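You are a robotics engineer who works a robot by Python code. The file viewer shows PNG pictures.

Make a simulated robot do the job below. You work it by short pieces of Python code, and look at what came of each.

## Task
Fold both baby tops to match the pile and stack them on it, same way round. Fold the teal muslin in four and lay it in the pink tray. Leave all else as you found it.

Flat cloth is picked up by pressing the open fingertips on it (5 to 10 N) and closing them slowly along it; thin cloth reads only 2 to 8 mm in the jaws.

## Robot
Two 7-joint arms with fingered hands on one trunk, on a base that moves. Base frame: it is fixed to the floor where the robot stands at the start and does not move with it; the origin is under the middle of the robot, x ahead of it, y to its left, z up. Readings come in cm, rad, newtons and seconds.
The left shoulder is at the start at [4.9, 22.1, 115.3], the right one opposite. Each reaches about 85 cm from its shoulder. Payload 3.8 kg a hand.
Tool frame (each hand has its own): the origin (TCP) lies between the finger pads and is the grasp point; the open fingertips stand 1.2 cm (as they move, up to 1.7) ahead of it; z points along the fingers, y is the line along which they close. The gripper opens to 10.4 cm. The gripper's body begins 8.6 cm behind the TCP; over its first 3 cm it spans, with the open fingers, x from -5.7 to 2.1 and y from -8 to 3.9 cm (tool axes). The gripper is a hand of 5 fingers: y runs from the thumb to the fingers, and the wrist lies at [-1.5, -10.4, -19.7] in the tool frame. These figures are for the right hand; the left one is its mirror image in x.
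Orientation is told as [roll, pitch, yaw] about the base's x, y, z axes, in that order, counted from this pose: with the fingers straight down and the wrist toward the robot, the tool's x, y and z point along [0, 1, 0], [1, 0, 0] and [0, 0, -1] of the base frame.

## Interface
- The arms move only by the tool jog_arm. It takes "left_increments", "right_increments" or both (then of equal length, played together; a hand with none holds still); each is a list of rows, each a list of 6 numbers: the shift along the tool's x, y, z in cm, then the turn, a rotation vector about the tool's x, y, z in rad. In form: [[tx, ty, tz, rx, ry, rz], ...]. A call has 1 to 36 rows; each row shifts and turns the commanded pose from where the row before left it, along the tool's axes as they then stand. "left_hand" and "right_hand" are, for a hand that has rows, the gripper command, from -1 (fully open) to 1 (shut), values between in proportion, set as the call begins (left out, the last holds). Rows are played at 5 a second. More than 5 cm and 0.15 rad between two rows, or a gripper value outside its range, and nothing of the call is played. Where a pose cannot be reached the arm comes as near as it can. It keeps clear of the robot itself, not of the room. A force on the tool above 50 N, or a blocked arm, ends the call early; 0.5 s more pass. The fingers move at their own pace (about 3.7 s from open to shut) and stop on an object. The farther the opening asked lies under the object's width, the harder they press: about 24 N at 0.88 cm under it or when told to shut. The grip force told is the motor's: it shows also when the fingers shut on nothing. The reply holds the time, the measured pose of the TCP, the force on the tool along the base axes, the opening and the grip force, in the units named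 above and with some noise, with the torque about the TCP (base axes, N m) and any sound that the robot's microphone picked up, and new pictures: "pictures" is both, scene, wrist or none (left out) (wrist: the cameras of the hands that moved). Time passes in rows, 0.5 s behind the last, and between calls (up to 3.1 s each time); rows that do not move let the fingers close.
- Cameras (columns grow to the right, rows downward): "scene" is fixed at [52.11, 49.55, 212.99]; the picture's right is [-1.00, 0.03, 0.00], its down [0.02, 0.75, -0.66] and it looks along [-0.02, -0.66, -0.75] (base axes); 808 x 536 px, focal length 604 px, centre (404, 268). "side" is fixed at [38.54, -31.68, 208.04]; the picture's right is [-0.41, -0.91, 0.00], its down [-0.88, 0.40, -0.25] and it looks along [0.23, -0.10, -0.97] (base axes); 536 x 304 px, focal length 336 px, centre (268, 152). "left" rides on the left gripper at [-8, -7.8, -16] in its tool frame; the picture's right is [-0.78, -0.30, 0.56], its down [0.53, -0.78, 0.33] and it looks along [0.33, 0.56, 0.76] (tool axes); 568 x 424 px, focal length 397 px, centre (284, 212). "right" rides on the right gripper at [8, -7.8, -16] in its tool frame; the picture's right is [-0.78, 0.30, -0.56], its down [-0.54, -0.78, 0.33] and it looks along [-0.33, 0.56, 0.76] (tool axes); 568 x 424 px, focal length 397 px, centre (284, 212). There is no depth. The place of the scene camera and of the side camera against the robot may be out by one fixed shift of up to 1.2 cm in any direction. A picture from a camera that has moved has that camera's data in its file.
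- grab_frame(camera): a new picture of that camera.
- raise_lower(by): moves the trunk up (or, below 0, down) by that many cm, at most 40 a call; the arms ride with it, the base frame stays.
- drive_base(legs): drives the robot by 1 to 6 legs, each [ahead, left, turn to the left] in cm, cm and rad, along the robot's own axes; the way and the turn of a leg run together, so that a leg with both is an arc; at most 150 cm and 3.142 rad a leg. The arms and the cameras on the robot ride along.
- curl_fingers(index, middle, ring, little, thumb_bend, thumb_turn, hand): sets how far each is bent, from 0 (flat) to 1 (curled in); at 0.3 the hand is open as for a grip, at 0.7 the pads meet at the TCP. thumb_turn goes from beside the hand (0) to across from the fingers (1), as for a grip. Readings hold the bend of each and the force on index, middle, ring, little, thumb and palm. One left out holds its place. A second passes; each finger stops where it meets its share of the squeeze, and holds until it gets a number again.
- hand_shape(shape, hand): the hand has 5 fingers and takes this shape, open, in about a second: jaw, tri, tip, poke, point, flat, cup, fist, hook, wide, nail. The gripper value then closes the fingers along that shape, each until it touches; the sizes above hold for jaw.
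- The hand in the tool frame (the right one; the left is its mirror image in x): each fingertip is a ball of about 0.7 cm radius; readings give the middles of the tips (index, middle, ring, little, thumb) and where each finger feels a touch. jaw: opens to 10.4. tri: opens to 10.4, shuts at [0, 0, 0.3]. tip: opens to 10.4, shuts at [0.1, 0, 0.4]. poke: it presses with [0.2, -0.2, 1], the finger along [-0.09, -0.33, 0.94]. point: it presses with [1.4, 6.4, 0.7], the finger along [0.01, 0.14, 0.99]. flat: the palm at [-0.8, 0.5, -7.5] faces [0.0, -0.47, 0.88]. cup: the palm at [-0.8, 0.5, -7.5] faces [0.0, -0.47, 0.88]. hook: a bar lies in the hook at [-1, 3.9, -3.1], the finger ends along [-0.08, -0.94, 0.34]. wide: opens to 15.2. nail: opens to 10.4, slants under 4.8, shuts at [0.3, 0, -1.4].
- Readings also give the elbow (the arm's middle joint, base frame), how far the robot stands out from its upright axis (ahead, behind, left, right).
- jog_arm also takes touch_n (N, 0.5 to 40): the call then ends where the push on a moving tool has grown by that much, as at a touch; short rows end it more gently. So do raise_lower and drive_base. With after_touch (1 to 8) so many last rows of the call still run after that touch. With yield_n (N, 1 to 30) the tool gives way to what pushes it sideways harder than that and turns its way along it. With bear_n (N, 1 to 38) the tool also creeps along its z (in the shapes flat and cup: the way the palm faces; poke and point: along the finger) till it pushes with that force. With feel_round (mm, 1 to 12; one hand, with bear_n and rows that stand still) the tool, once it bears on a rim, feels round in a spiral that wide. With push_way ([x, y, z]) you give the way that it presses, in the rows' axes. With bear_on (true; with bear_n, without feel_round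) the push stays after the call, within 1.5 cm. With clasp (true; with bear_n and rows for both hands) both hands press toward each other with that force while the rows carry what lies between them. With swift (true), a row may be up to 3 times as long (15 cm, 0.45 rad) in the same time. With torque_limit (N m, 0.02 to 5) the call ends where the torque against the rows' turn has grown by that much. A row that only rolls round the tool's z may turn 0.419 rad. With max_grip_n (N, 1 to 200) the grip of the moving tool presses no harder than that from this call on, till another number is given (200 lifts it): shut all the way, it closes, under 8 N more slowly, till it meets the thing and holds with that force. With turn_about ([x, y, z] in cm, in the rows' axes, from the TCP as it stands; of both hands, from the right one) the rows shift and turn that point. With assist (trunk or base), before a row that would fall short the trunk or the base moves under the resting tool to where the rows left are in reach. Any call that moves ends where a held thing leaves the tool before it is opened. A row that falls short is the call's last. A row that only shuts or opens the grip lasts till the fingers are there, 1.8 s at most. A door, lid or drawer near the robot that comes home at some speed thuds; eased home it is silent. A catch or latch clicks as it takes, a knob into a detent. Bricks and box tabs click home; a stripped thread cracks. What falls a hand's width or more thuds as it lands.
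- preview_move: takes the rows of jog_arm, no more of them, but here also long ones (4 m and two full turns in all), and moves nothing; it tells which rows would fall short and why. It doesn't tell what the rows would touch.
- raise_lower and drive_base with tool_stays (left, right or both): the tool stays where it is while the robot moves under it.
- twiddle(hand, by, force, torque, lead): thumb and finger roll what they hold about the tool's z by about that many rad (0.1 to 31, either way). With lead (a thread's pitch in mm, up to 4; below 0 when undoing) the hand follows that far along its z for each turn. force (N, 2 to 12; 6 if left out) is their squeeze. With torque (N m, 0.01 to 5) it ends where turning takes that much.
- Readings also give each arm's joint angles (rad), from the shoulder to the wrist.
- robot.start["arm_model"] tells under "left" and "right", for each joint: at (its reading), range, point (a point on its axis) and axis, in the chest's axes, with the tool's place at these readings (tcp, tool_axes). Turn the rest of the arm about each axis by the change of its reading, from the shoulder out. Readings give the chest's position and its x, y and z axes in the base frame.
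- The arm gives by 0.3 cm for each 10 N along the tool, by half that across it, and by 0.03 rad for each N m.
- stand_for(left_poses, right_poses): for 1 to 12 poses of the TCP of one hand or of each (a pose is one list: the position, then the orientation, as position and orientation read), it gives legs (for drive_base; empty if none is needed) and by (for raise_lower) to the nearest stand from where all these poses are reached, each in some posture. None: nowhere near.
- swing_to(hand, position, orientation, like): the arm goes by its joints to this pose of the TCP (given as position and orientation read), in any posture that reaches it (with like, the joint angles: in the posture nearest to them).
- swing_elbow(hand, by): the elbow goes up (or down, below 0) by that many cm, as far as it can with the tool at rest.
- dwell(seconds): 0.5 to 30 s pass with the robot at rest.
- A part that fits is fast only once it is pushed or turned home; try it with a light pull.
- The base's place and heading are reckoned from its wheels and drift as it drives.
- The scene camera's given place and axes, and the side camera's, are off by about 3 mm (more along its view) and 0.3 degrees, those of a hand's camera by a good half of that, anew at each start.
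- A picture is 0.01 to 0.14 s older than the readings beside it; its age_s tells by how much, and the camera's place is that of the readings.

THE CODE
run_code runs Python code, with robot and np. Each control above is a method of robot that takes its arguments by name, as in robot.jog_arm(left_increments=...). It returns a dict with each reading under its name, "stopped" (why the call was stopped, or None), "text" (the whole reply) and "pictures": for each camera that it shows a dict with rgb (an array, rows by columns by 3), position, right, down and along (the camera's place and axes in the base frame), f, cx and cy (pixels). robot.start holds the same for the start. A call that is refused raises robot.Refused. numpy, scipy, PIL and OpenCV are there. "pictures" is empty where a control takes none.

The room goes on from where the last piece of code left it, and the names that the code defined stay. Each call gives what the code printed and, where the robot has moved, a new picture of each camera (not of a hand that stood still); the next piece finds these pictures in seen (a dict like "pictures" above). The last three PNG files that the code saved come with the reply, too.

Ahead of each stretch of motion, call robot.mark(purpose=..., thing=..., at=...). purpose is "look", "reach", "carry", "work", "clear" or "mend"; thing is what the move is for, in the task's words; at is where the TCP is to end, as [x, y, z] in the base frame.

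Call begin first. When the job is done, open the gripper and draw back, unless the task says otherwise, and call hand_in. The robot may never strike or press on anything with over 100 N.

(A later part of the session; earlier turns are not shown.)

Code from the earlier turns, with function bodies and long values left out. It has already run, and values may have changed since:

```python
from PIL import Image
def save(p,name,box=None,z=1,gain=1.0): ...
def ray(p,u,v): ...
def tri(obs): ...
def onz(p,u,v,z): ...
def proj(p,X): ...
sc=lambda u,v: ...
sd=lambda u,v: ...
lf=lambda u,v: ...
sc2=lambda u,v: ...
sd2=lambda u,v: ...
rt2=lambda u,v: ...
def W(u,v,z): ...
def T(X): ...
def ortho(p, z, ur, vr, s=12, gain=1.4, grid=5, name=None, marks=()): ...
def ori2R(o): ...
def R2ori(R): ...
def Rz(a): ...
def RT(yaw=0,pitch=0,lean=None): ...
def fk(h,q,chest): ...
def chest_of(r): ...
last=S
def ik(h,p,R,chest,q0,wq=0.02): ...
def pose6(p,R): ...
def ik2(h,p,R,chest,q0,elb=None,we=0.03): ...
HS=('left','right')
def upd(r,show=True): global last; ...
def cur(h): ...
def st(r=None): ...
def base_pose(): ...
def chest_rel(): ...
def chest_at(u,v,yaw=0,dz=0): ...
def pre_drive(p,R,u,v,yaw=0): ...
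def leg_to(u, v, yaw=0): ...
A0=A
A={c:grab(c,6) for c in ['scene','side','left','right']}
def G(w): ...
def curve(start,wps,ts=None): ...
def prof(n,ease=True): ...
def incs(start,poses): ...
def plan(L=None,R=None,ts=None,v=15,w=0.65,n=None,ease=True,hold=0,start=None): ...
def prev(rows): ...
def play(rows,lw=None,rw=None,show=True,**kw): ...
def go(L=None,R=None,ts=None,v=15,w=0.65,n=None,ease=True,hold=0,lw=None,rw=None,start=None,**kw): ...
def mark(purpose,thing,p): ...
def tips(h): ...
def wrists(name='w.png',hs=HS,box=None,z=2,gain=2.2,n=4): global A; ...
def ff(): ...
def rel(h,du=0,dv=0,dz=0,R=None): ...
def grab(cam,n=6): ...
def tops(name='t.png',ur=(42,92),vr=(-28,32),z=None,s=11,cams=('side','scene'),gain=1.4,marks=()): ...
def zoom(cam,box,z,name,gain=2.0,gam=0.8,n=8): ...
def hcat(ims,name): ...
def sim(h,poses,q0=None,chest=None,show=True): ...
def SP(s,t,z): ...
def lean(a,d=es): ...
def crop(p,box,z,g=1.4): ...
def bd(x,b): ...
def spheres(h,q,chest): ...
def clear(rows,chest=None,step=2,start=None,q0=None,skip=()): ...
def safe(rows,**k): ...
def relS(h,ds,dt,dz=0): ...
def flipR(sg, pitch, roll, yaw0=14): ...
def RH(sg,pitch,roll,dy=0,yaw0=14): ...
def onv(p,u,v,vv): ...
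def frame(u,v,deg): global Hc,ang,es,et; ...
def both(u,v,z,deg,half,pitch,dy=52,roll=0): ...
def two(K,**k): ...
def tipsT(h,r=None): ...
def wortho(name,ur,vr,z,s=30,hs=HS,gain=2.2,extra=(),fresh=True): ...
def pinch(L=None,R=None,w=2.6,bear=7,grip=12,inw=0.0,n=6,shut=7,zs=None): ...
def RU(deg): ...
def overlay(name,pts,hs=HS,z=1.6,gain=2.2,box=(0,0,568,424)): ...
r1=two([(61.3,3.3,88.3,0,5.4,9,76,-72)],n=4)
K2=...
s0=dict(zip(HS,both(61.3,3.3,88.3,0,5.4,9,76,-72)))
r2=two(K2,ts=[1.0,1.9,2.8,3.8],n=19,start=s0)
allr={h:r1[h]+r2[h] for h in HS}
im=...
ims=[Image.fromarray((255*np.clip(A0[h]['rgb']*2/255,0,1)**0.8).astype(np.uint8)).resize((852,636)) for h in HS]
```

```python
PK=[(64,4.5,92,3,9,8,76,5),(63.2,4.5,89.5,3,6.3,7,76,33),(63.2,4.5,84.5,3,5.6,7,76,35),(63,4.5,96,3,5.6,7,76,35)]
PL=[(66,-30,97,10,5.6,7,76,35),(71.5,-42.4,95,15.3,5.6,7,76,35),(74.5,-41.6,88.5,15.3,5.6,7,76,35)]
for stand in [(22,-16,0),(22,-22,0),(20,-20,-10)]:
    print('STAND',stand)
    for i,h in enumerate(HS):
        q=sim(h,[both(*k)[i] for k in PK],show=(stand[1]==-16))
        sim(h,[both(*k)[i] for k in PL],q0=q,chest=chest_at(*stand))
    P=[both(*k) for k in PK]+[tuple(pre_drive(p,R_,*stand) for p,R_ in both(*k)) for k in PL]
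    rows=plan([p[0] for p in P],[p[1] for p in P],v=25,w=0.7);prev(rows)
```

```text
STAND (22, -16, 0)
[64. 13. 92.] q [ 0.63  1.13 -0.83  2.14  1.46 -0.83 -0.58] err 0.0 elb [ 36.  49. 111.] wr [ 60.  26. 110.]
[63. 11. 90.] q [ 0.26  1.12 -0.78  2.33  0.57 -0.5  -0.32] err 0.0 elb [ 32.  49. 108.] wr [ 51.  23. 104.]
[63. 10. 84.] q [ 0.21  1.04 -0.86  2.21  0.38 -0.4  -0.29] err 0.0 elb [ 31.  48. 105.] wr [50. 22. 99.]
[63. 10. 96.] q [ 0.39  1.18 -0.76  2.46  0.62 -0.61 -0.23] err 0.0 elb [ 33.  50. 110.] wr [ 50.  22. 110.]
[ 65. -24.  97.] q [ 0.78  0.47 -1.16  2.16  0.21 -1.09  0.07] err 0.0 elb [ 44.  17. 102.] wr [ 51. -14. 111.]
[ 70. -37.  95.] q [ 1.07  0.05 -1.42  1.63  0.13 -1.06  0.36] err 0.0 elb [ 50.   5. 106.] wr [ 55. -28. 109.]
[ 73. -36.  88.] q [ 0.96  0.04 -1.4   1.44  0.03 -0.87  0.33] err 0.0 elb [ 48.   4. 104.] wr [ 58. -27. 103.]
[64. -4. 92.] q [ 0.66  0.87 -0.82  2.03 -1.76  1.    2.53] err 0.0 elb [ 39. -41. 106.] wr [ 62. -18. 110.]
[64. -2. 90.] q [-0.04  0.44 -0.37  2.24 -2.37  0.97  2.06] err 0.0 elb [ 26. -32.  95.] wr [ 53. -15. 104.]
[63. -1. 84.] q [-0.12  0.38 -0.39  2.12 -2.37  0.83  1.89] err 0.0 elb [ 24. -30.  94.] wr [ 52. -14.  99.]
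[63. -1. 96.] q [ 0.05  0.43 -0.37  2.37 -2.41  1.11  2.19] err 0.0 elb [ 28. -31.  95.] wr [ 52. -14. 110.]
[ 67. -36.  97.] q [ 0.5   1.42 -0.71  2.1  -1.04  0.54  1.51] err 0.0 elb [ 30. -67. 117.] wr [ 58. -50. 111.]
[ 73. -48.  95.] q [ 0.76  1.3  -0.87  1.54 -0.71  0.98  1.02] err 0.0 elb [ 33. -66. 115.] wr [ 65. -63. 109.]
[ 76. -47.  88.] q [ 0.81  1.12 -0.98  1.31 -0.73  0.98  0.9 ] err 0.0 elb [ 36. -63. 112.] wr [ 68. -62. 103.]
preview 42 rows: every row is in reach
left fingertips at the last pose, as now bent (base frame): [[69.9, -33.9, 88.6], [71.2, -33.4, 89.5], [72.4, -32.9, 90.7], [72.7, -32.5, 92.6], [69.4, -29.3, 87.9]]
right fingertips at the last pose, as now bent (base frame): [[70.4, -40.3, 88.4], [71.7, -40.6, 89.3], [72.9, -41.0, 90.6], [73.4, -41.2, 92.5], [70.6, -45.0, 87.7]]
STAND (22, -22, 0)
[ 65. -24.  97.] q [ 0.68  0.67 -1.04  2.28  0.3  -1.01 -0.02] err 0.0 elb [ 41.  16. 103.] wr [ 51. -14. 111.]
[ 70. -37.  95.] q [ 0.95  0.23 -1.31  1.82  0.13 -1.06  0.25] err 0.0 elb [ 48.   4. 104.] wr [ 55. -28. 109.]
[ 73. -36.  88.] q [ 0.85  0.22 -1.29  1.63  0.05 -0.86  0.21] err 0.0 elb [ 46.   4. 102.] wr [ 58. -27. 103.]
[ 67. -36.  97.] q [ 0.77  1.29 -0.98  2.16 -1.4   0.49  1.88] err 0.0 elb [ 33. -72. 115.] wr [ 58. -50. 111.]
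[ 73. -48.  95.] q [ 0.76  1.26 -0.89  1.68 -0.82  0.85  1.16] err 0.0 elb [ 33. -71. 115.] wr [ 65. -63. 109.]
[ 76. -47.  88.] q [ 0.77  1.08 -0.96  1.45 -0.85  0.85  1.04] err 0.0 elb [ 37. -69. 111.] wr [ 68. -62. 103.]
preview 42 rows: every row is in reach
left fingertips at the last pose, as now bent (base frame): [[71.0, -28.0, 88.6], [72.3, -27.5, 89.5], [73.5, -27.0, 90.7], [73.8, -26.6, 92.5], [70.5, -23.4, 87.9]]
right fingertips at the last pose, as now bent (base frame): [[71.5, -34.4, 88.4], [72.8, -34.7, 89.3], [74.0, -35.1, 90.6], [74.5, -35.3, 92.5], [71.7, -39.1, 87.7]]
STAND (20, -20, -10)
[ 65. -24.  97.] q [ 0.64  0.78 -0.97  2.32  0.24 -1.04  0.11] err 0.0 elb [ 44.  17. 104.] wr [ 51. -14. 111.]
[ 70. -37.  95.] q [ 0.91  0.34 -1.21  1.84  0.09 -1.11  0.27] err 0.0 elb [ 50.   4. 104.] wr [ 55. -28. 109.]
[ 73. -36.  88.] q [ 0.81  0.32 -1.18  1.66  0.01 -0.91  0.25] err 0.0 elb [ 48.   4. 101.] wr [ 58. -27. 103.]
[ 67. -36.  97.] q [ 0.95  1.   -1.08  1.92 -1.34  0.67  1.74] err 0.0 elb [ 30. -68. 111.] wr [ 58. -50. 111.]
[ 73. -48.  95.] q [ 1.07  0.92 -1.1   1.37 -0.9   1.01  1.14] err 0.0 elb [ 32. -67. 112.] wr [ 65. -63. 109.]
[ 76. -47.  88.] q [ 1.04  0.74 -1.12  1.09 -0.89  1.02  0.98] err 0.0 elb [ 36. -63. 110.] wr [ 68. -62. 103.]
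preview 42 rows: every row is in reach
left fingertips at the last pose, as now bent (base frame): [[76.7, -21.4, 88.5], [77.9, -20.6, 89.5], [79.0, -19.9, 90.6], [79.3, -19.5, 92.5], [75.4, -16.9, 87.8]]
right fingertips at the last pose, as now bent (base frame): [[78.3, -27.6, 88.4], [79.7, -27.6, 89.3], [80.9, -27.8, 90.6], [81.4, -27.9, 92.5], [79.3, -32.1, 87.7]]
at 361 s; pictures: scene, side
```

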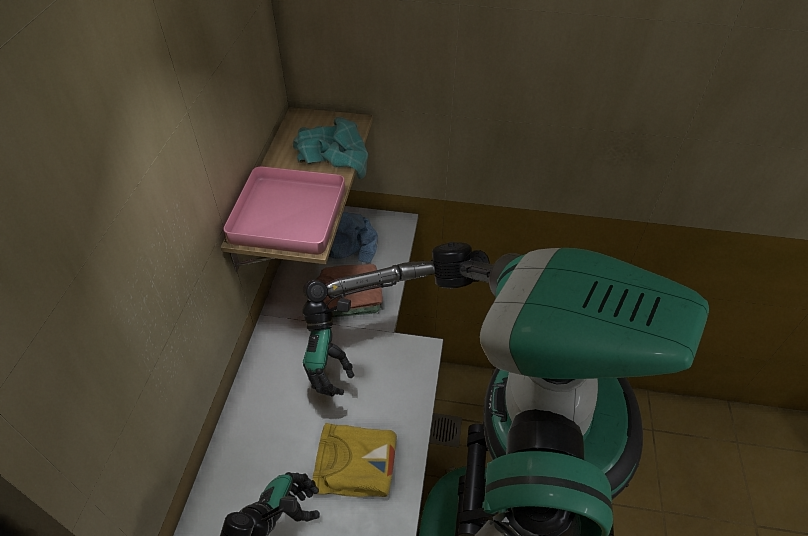

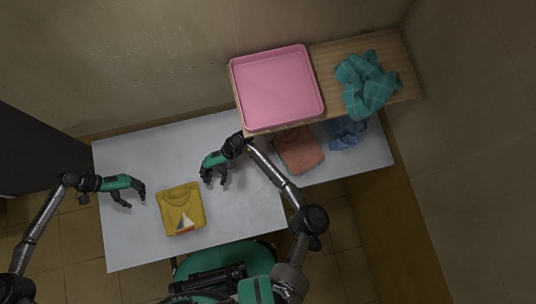

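```python
rows=two([(65,4,89.8,1,11,9,72,-18),(63.6,4.2,90,2,8,8,75,12),(63.2,4.3,89,3,6.6,7,76,35)],w=0.7)
if safe(rows):
    mark('reach','yellow baby top',W(63,10.8,84.4))
    play(rows,lw=3.2,rw=3.2)
    wrists('w.png',box=(0,0,568,424),z=1.5)
    wortho('y.png',(52,74),(-8,16),83.7,s=34,fresh=False)
    tops('t.png',ur=(44,76),vr=(-12,20),s=24,z=84,marks=[t[:2] for h in HS for t in tipsT(h)])
```

```text
clearance left {} ikerr 0.0
 clearance right {'shelf': (np.float64(2.3), 'wrist', 2), 'strutL2': (np.float64(2.5), 'wrist', 0), 'strutL3': (np.float64(1.9), 'wrist', 0)} ikerr 0.0
preview 15 rows: every row is in reach
left fingertips at the last pose, as now bent (base frame): [[63.6, -3.0, 89.0], [65.0, -2.8, 89.9], [66.2, -2.5, 91.1], [66.6, -2.2, 92.9], [64.0, 1.6, 88.2]]
right fingertips at the last pose, as now bent (base frame): [[62.4, -11.4, 88.9], [63.7, -12.0, 89.8], [64.7, -12.6, 91.1], [65.2, -12.8, 93.0], [61.6, -16.0, 88.2]]
t 364.4 stopped None
  L uvz [62.94 10.9  89.07] rpy [ 35. -14. -79.] F [ 0.3 -0.6  0.5] w 3.25 g 0.0 elb [ 35.  51. 113.] q [ 0.82  1.24 -1.4   2.32  0.15 -0.38  0.23]
  R uvz [63.47 -2.35 89.02] rpy [-35. -14.  86.] F [-0.1 -0.5 -0.5] w 3.16 g 0.1 elb [ 33. -42. 104.] q [ 0.33  0.93 -0.83  2.24 -2.45  0.57  2.56]
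  TEXT: ["left joints allow a turn about the tool's z of: [4.363, -2.793]", "right joints allow a turn about the tool's z of: [0.873, -4.538]", 'stops so far: 1']
at 364 s; pictures: scene, right, left, side, w.png, y.png, t.png
```

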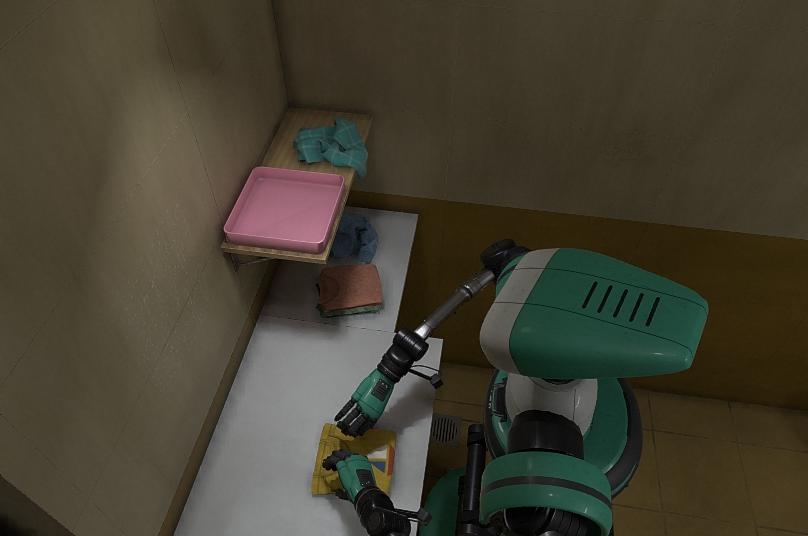

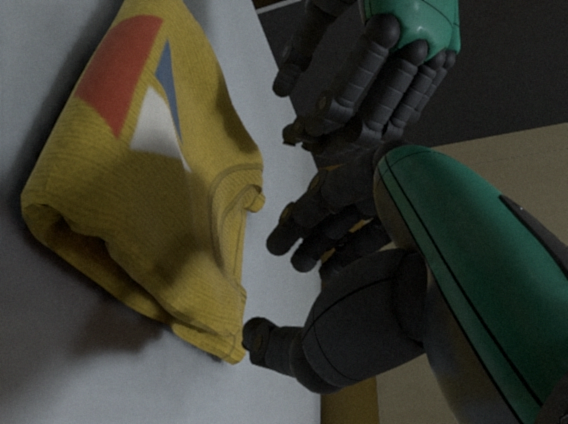

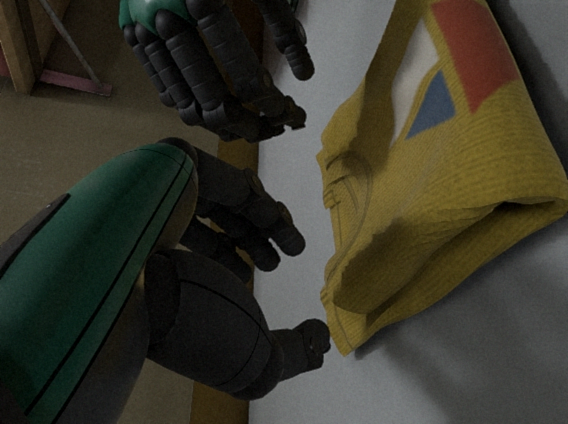

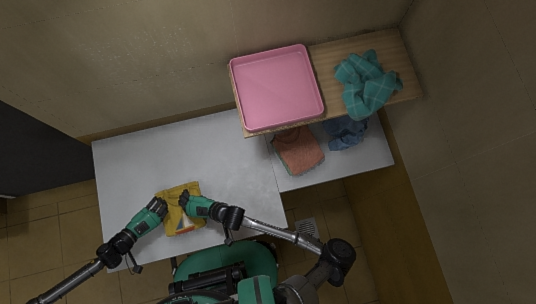

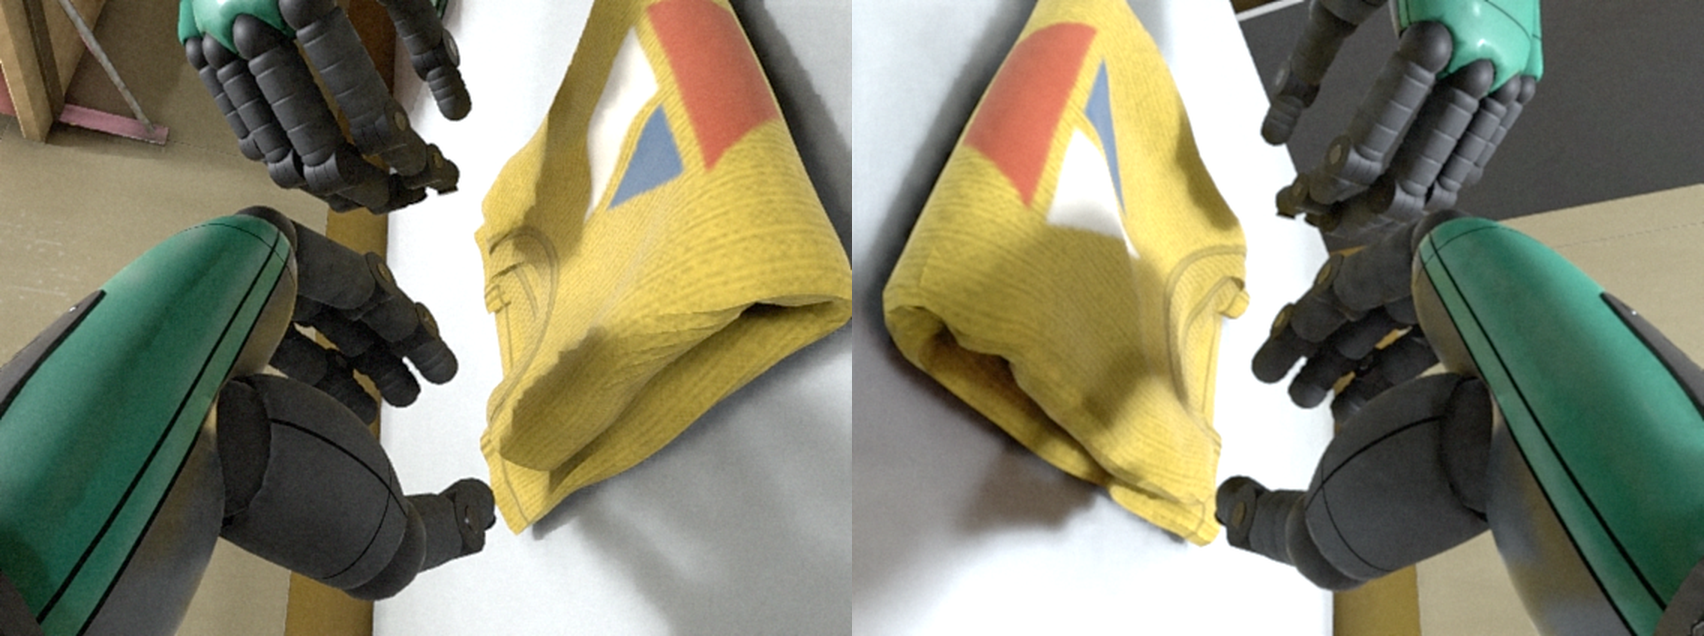

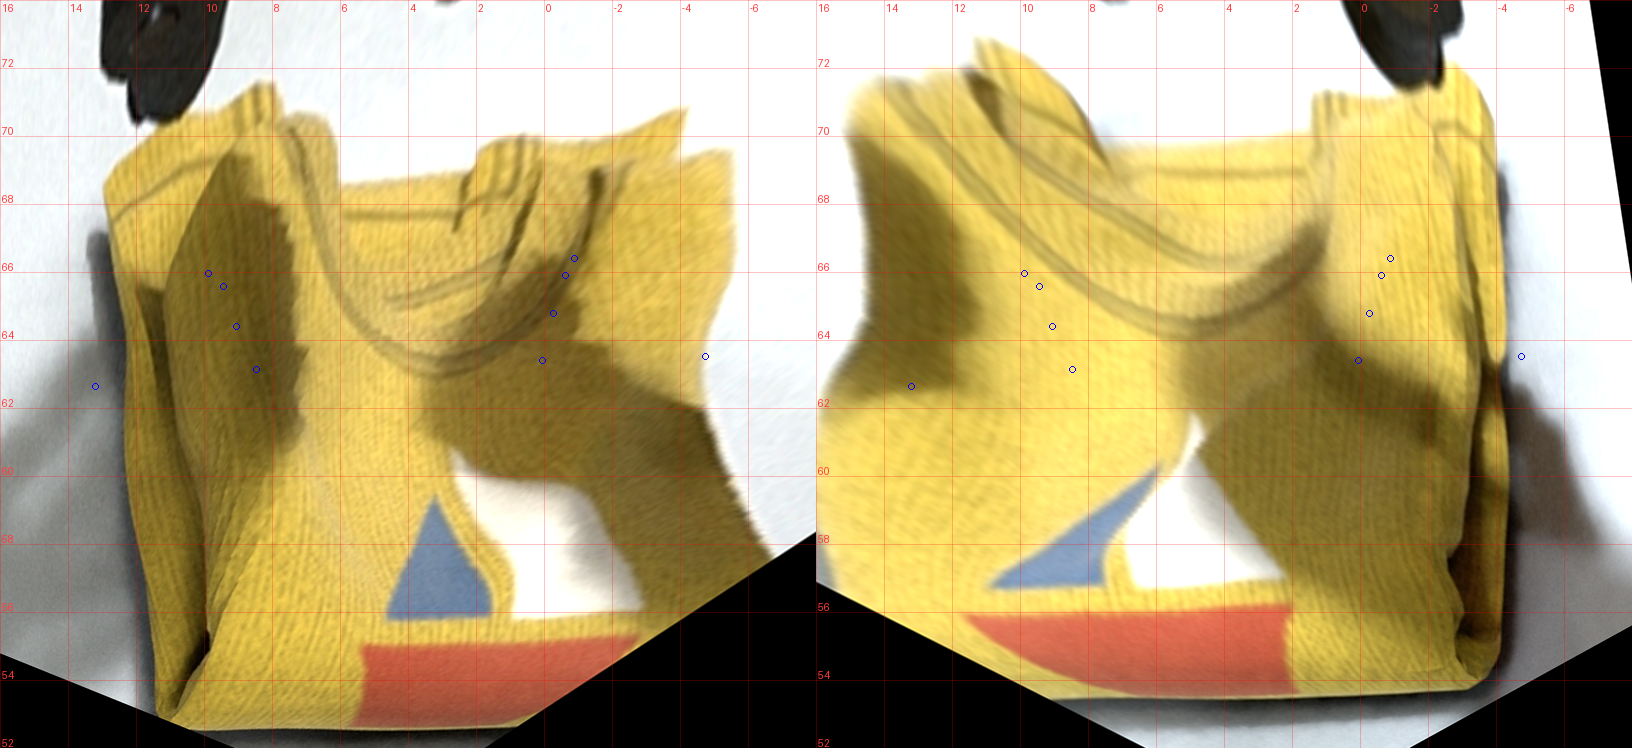

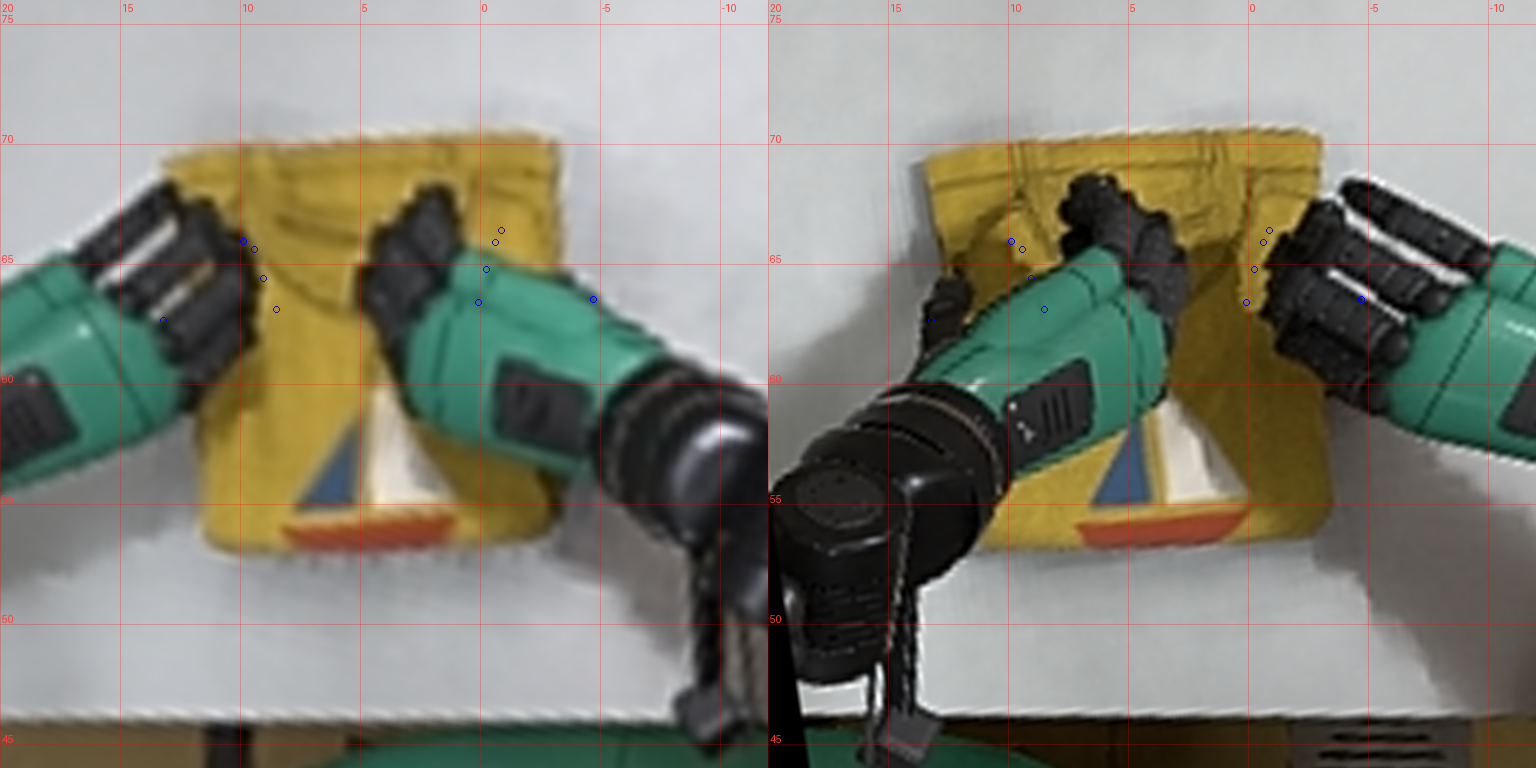

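```python
RLp,RRp=RH(-1,7,35,14,3),RH(1,7,35,14,3)
def sidepinch(pl,pr,RLp,RRp,zc,lw=3.4,rw=3.3,inw=0.8,bear=5,grip=14):
    rows=plan([(W(pl[0],pl[1],zc+1.3),RLp)],[(W(pr[0],pr[1],zc+1.3),RRp)],n=5)
    play(rows,show=False,lw=lw,rw=rw)
    play(plan([(W(pl[0],pl[1],zc),RLp)],[(W(pr[0],pr[1],zc),RRp)],n=4,hold=3),bear_n=bear,show=False)
    print('contact',[(T(cur(h)[0]),last[h+'_wrist_force']) for h in HS])
    rr={h:[[0,(inw/3 if 1<=i<=3 else 0),0,0,0,0] for i in range(8)] for h in HS}
    play(rr,bear_n=bear,max_grip_n=grip,lw=0,rw=0)
    print(last['left_fingertips'],last['right_fingertips'])
sidepinch((62.5,10.8),(63.2,-2.9),RLp,RRp,84.4)
wrists('w.png',box=(0,0,568,424),z=1.5)
tops('t.png',ur=(44,76),vr=(-12,20),s=24,z=84)
```

```text
contact [(array([62.81, 10.79, 84.3 ]), [0.4, -0.1, 6.0]), (array([63.52, -2.82, 84.36]), [1.0, -0.1, 6.5])]
t 371.7 stopped None
  L uvz [63.11 10.   84.26] rpy [ 35. -14. -79.] F [-0.4  1.3  6.1] w 0.0 g 13.7 elb [ 36.  49. 110.] q [ 0.7   1.14 -1.39  2.19 -0.06 -0.35  0.34]
  R uvz [63.69 -2.   84.22] rpy [-35. -14.  86.] F [-0.8 -1.6  4.6] w 0.06 g 13.9 elb [ 32. -41. 101.] q [ 0.24  0.84 -0.83  2.12 -2.45  0.48  2.43]
  TEXT: ["left joints allow a turn about the tool's z of: [4.189, -2.269]", "right joints allow a turn about the tool's z of: [0.873, -4.363]", 'stops so far: 1']
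[[-0.62, 1.51, 0.4], [1.23, 0.36, 0.6], [2.81, 0.03, -0.02], [4.22, 0.28, -1.12], [-0.06, -0.12, 0.34]] [[0.66, 1.94, 0.19], [-1.11, -0.49, 0.24], [-2.77, 0.43, 0.03], [-4.34, 0.66, -1.28], [0.21, 0.37, 0.06]]
at 372 s; pictures: scene, right, left, side, w.png, t.png
```

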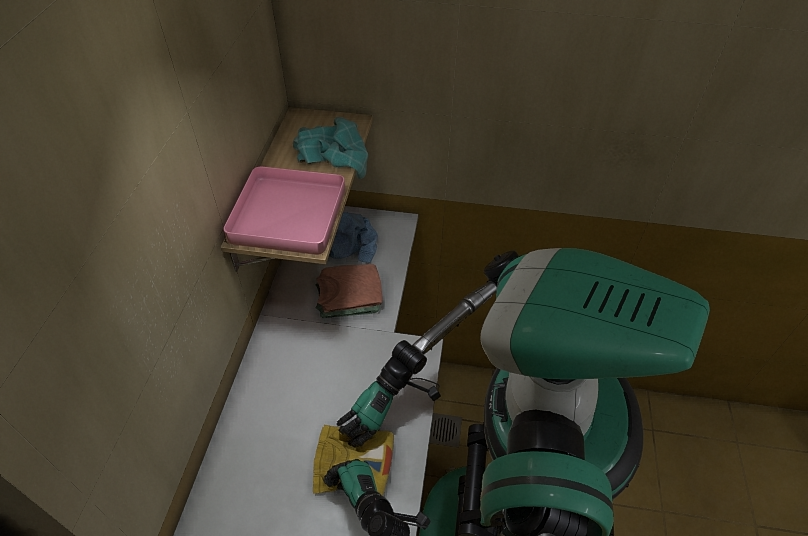

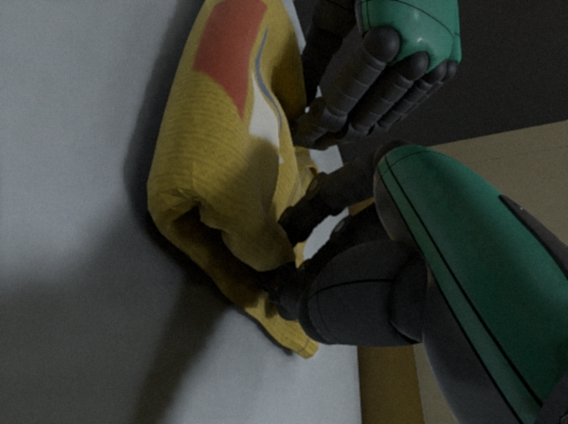

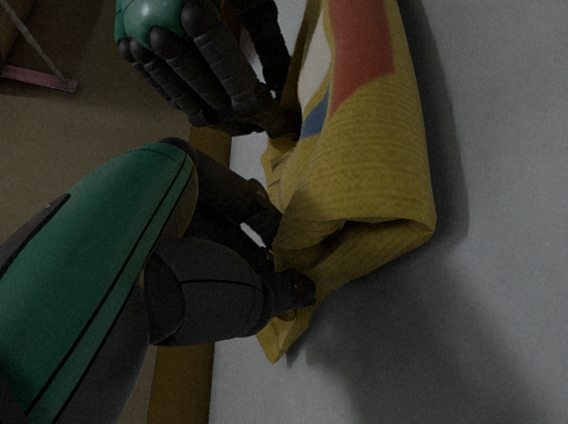

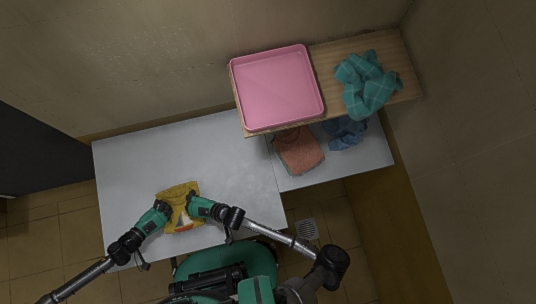

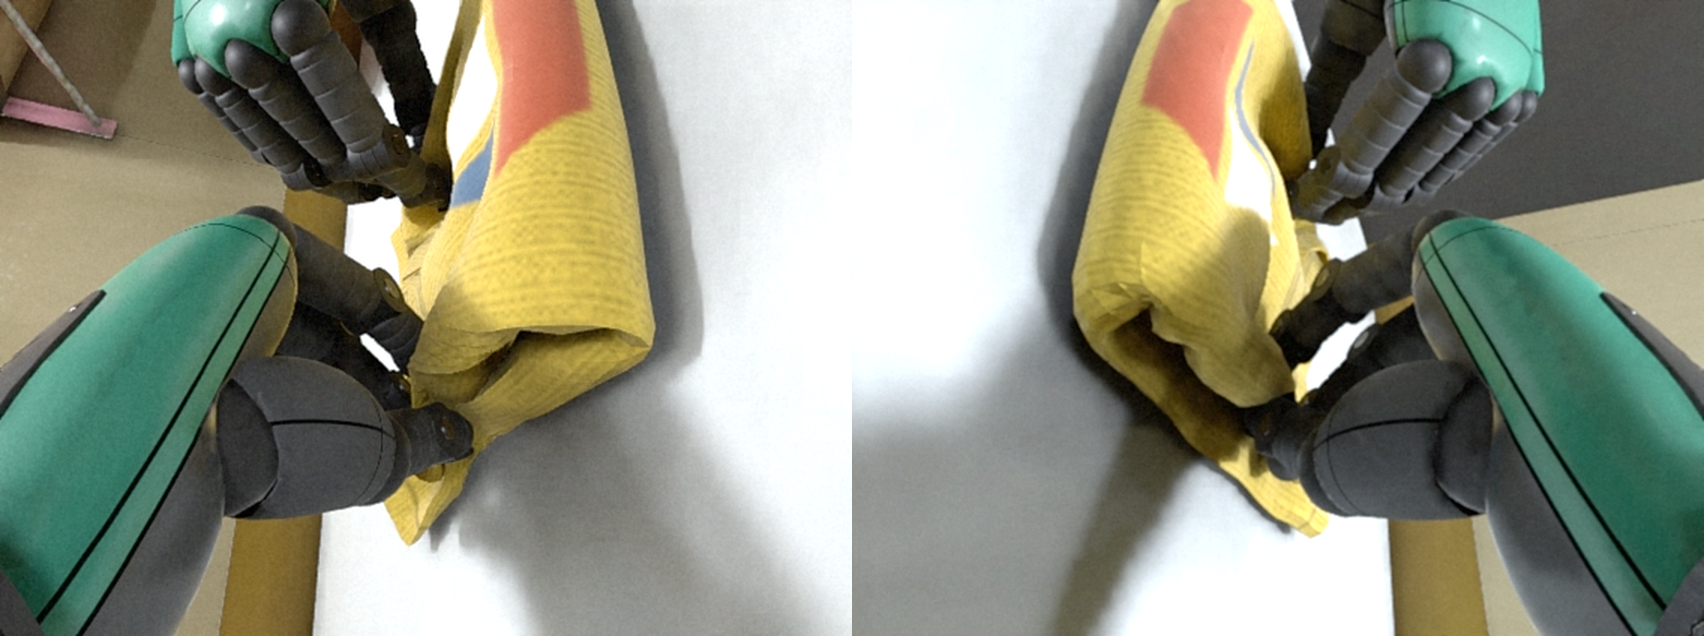

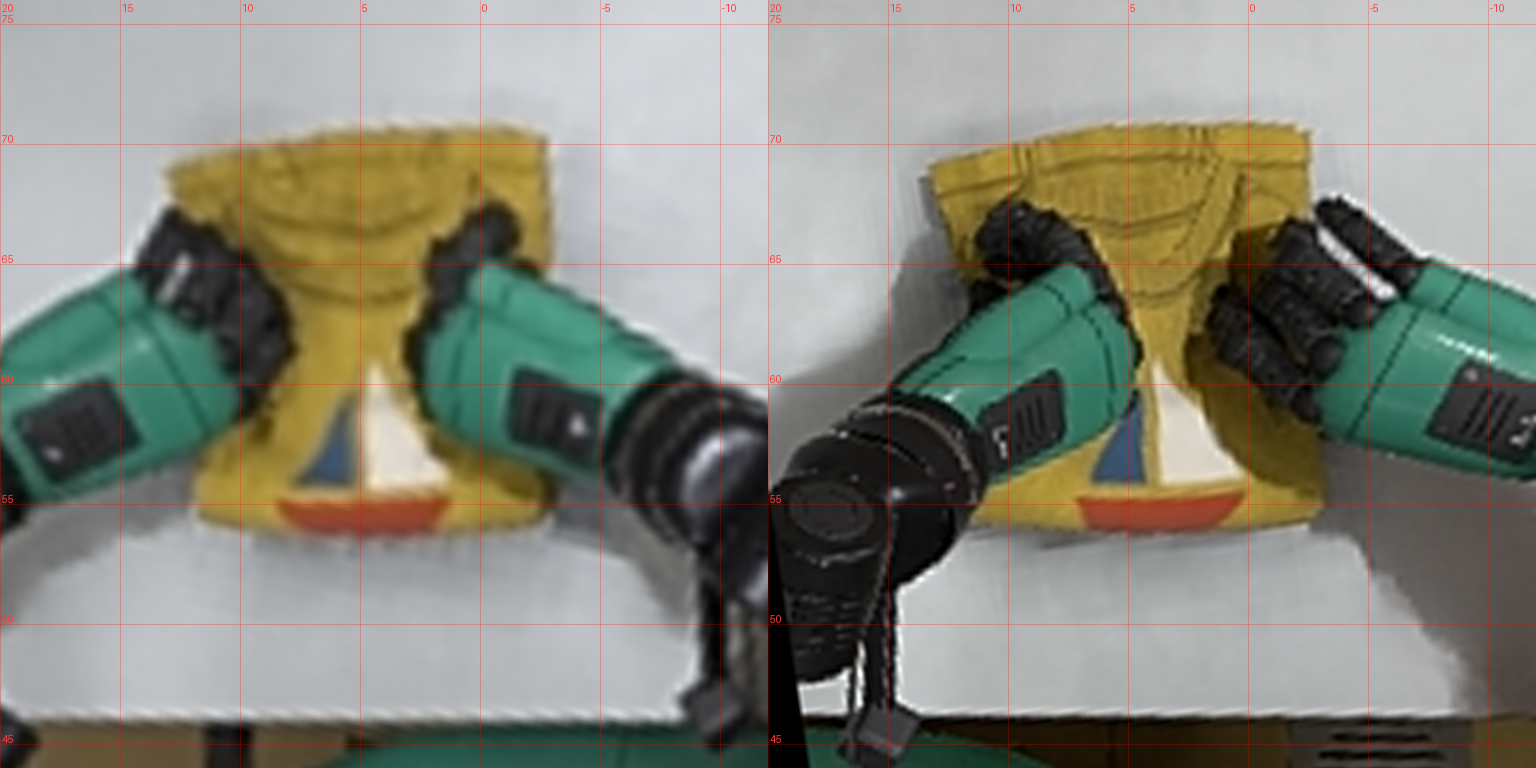

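```python
mark('carry','yellow baby top',W(73.2,-36.3,88.5))
go([rel('left',0,0,3.4)],[rel('right',0,0,3.4)],n=6)
print(last['left_fingertips'],last['right_fingertips'])
wrists('w.png',box=(0,0,568,424),z=1.5)
```

```text
t 373.4 stopped None
  L uvz [63.15  9.93 87.38] rpy [ 35. -14. -79.] F [ 0.3 -0.3  0.4] w 0.0 g 13.8 elb [ 36.  50. 112.] q [ 0.8   1.18 -1.42  2.28  0.07 -0.4   0.28]
  R uvz [63.78 -2.01 87.33] rpy [-35. -14.  85.] F [ 0.1  0.1 -1. ] w 0.03 g 14.1 elb [ 32. -41. 102.] q [ 0.25  0.85 -0.78  2.19 -2.44  0.57  2.46]
  TEXT: ["left joints allow a turn about the tool's z of: [4.363, -2.618]", "right joints allow a turn about the tool's z of: [0.873, -4.538]", 'stops so far: 1']
[[-0.72, 1.57, 0.38], [1.23, 0.36, 0.6], [2.81, 0.03, -0.02], [4.22, 0.28, -1.12], [-0.19, -0.08, 0.36]] [[0.66, 1.94, 0.19], [-1.11, -0.49, 0.24], [-2.77, 0.43, 0.03], [-4.34, 0.66, -1.28], [0.21, 0.37, 0.06]]
at 373 s; pictures: scene, right, left, side, w.png
```

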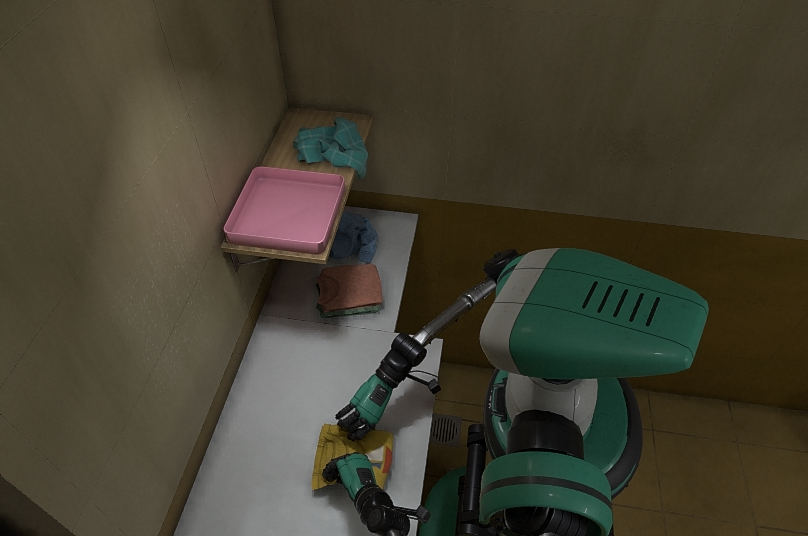

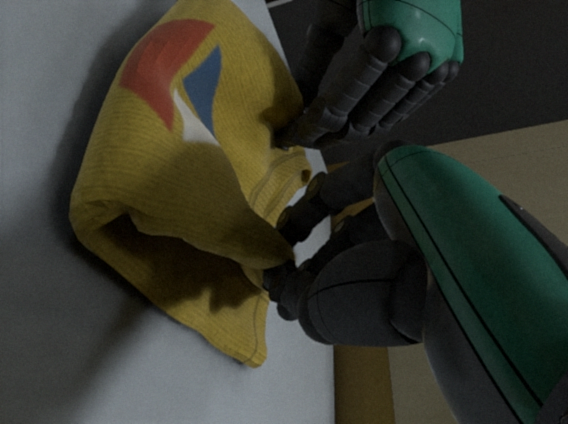

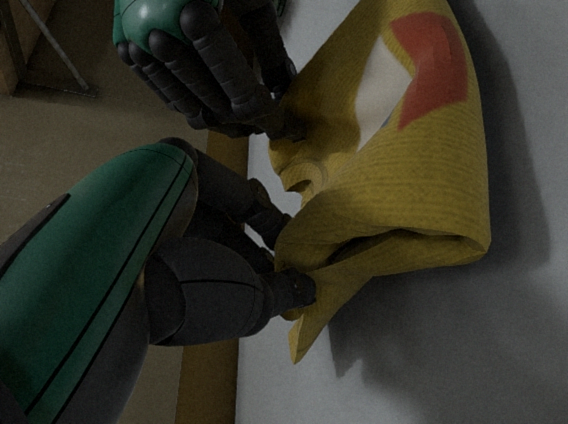

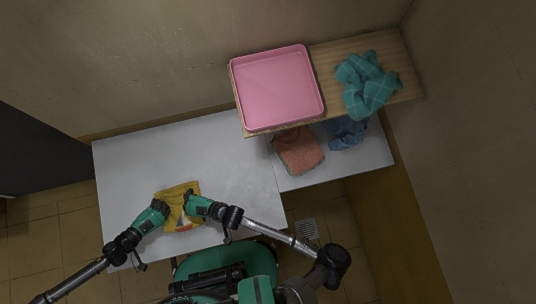

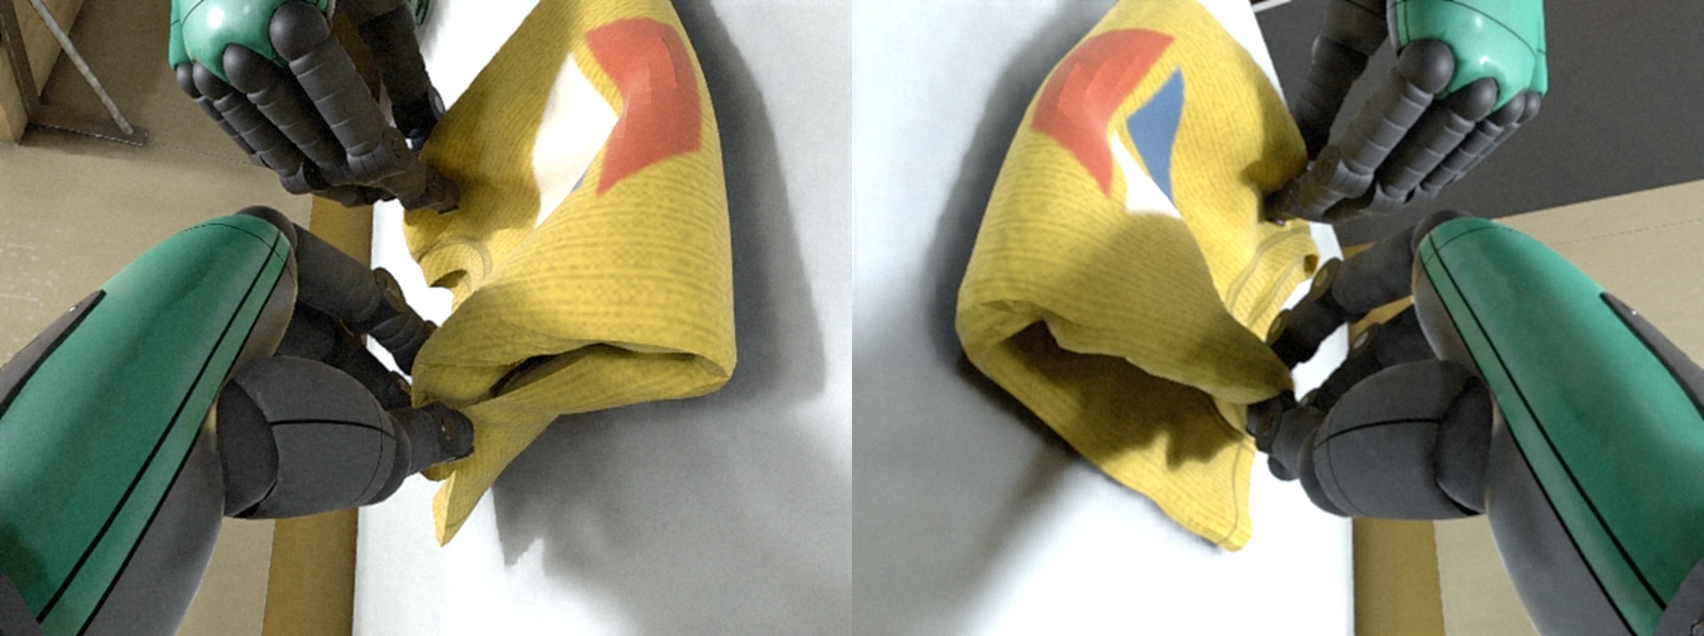

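```python
mark('mend','yellow baby top',W(63.5,-2.6,84.3))
go([rel('left',0,0,-2.6)],[rel('right',0,0,-2.5)],n=5,show=False)
RRp=RH(1,11,30,14,3)
go(None,[rel('right',0,-0.3,0.5),(W(63.6,-2.6,88.3),RRp)],ts=[1,1.8],n=9,rw=3.3)
wrists('w.png',hs=('right',),box=(0,0,568,424),z=1.7)
wortho('y.png',(52,74),(-8,12),83.4,s=36,hs=('right',),fresh=False)
```

```text
t 377.4 stopped None
  L uvz [63.13  9.94 84.78] rpy [ 35. -14. -79.] F [0.3 0.  1.3] w 0.0 g 14.2 elb [ 36.  49. 110.] q [ 0.72  1.15 -1.4   2.21 -0.02 -0.36  0.31]
  R uvz [63.58 -2.53 88.23] rpy [-30. -17.  86.] F [ 0.1 -0.1 -1. ] w 3.44 g 0.0 elb [ 33. -42. 104.] q [ 0.34  0.93 -0.81  2.18 -2.19  0.54  2.39]
  TEXT: ["right joints allow a turn about the tool's z of: [0.873, -4.538]", 'stops so far: 1']
at 377 s; pictures: scene, right, left, side, w.png, y.png
```

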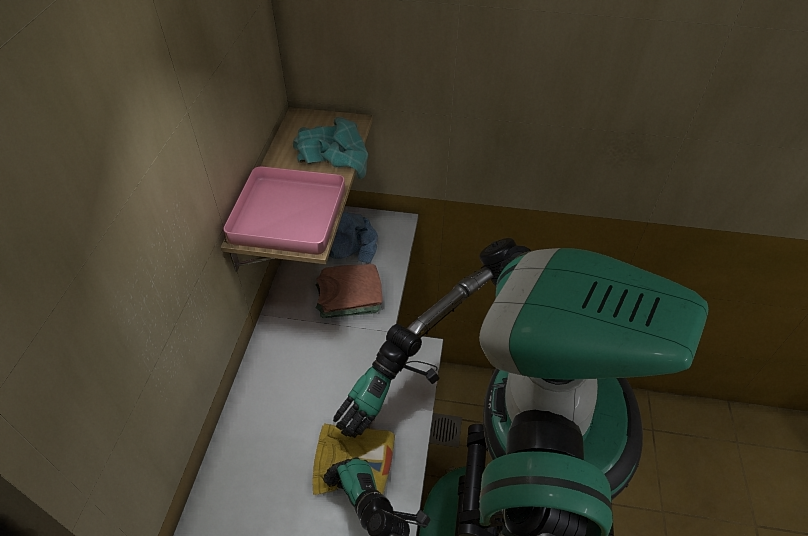

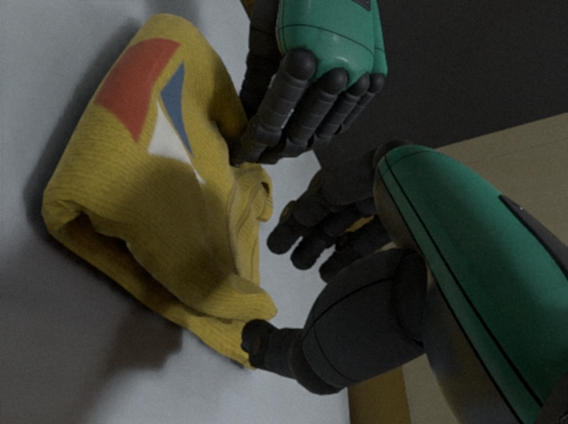

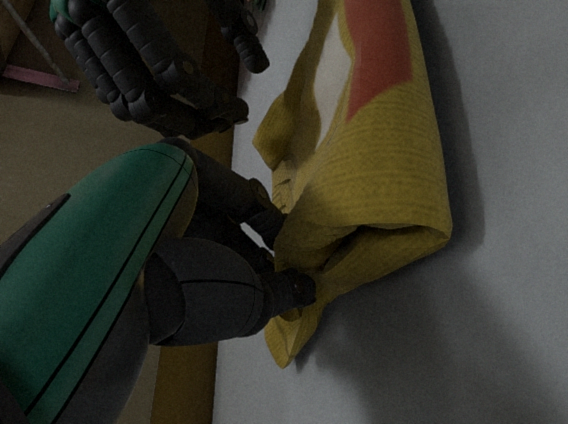

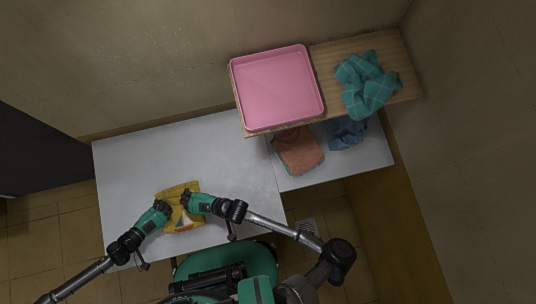

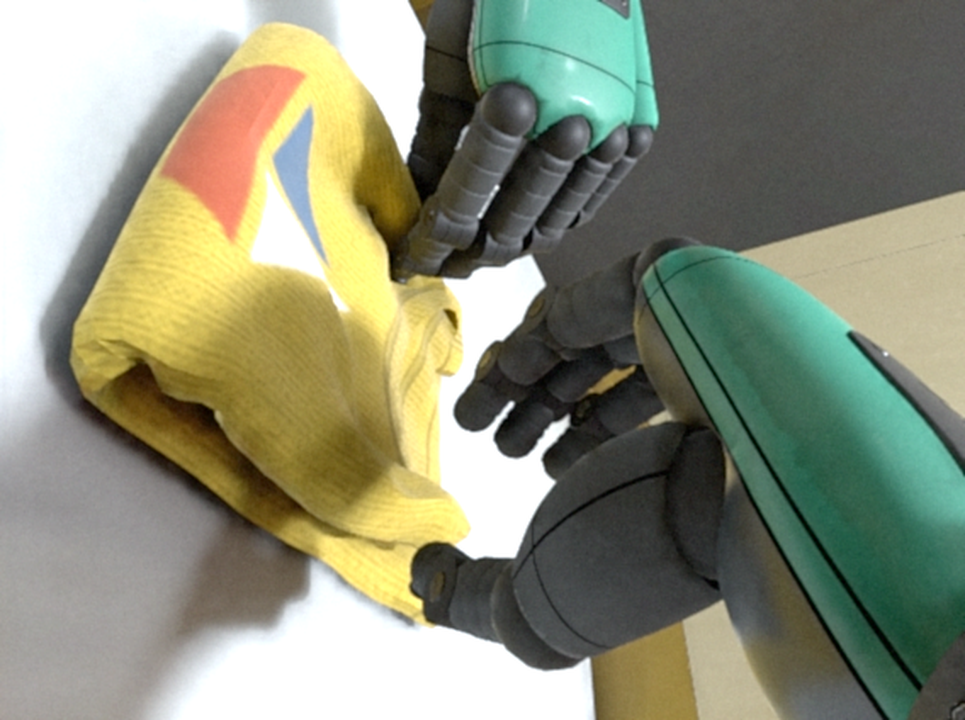

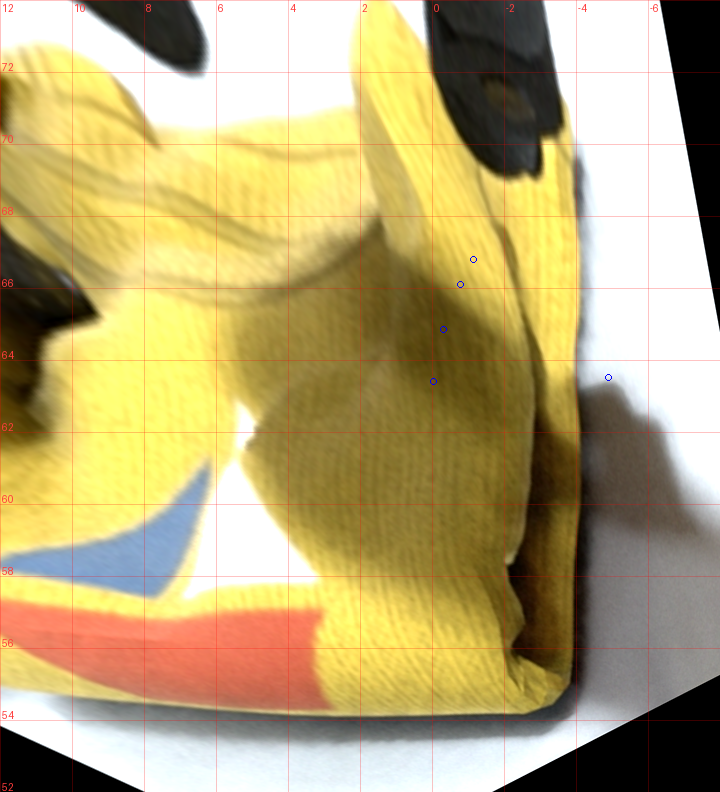

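```python
RRp=RH(1,13,28,14,3)
go(None,[(W(63.3,-2.0,85.9),RRp)],n=4,show=False)
play(plan(None,[(W(63.3,-2.0,84.6),RRp)],n=4,hold=3),bear_n=5,show=False)
print(T(cur('right')[0]),last['right_wrist_force'],np.round(tipsT('right'),2).tolist(),last['right_finger forces'])
wrists('w.png',hs=('right',),box=(0,0,568,424),z=1.7)
```

```text
[63.61 -1.94 84.41] [0.0, -0.7, 3.3] [[63.41, 0.33, 84.5], [64.9, 0.06, 85.27], [66.13, -0.7, 86.23], [66.87, -1.0, 88.0], [63.75, -3.65, 83.75]] [0.1, 0.1, 0.1, 0.0, 3.1, 0.0]
at 381 s; pictures: scene, right, side, w.png
```

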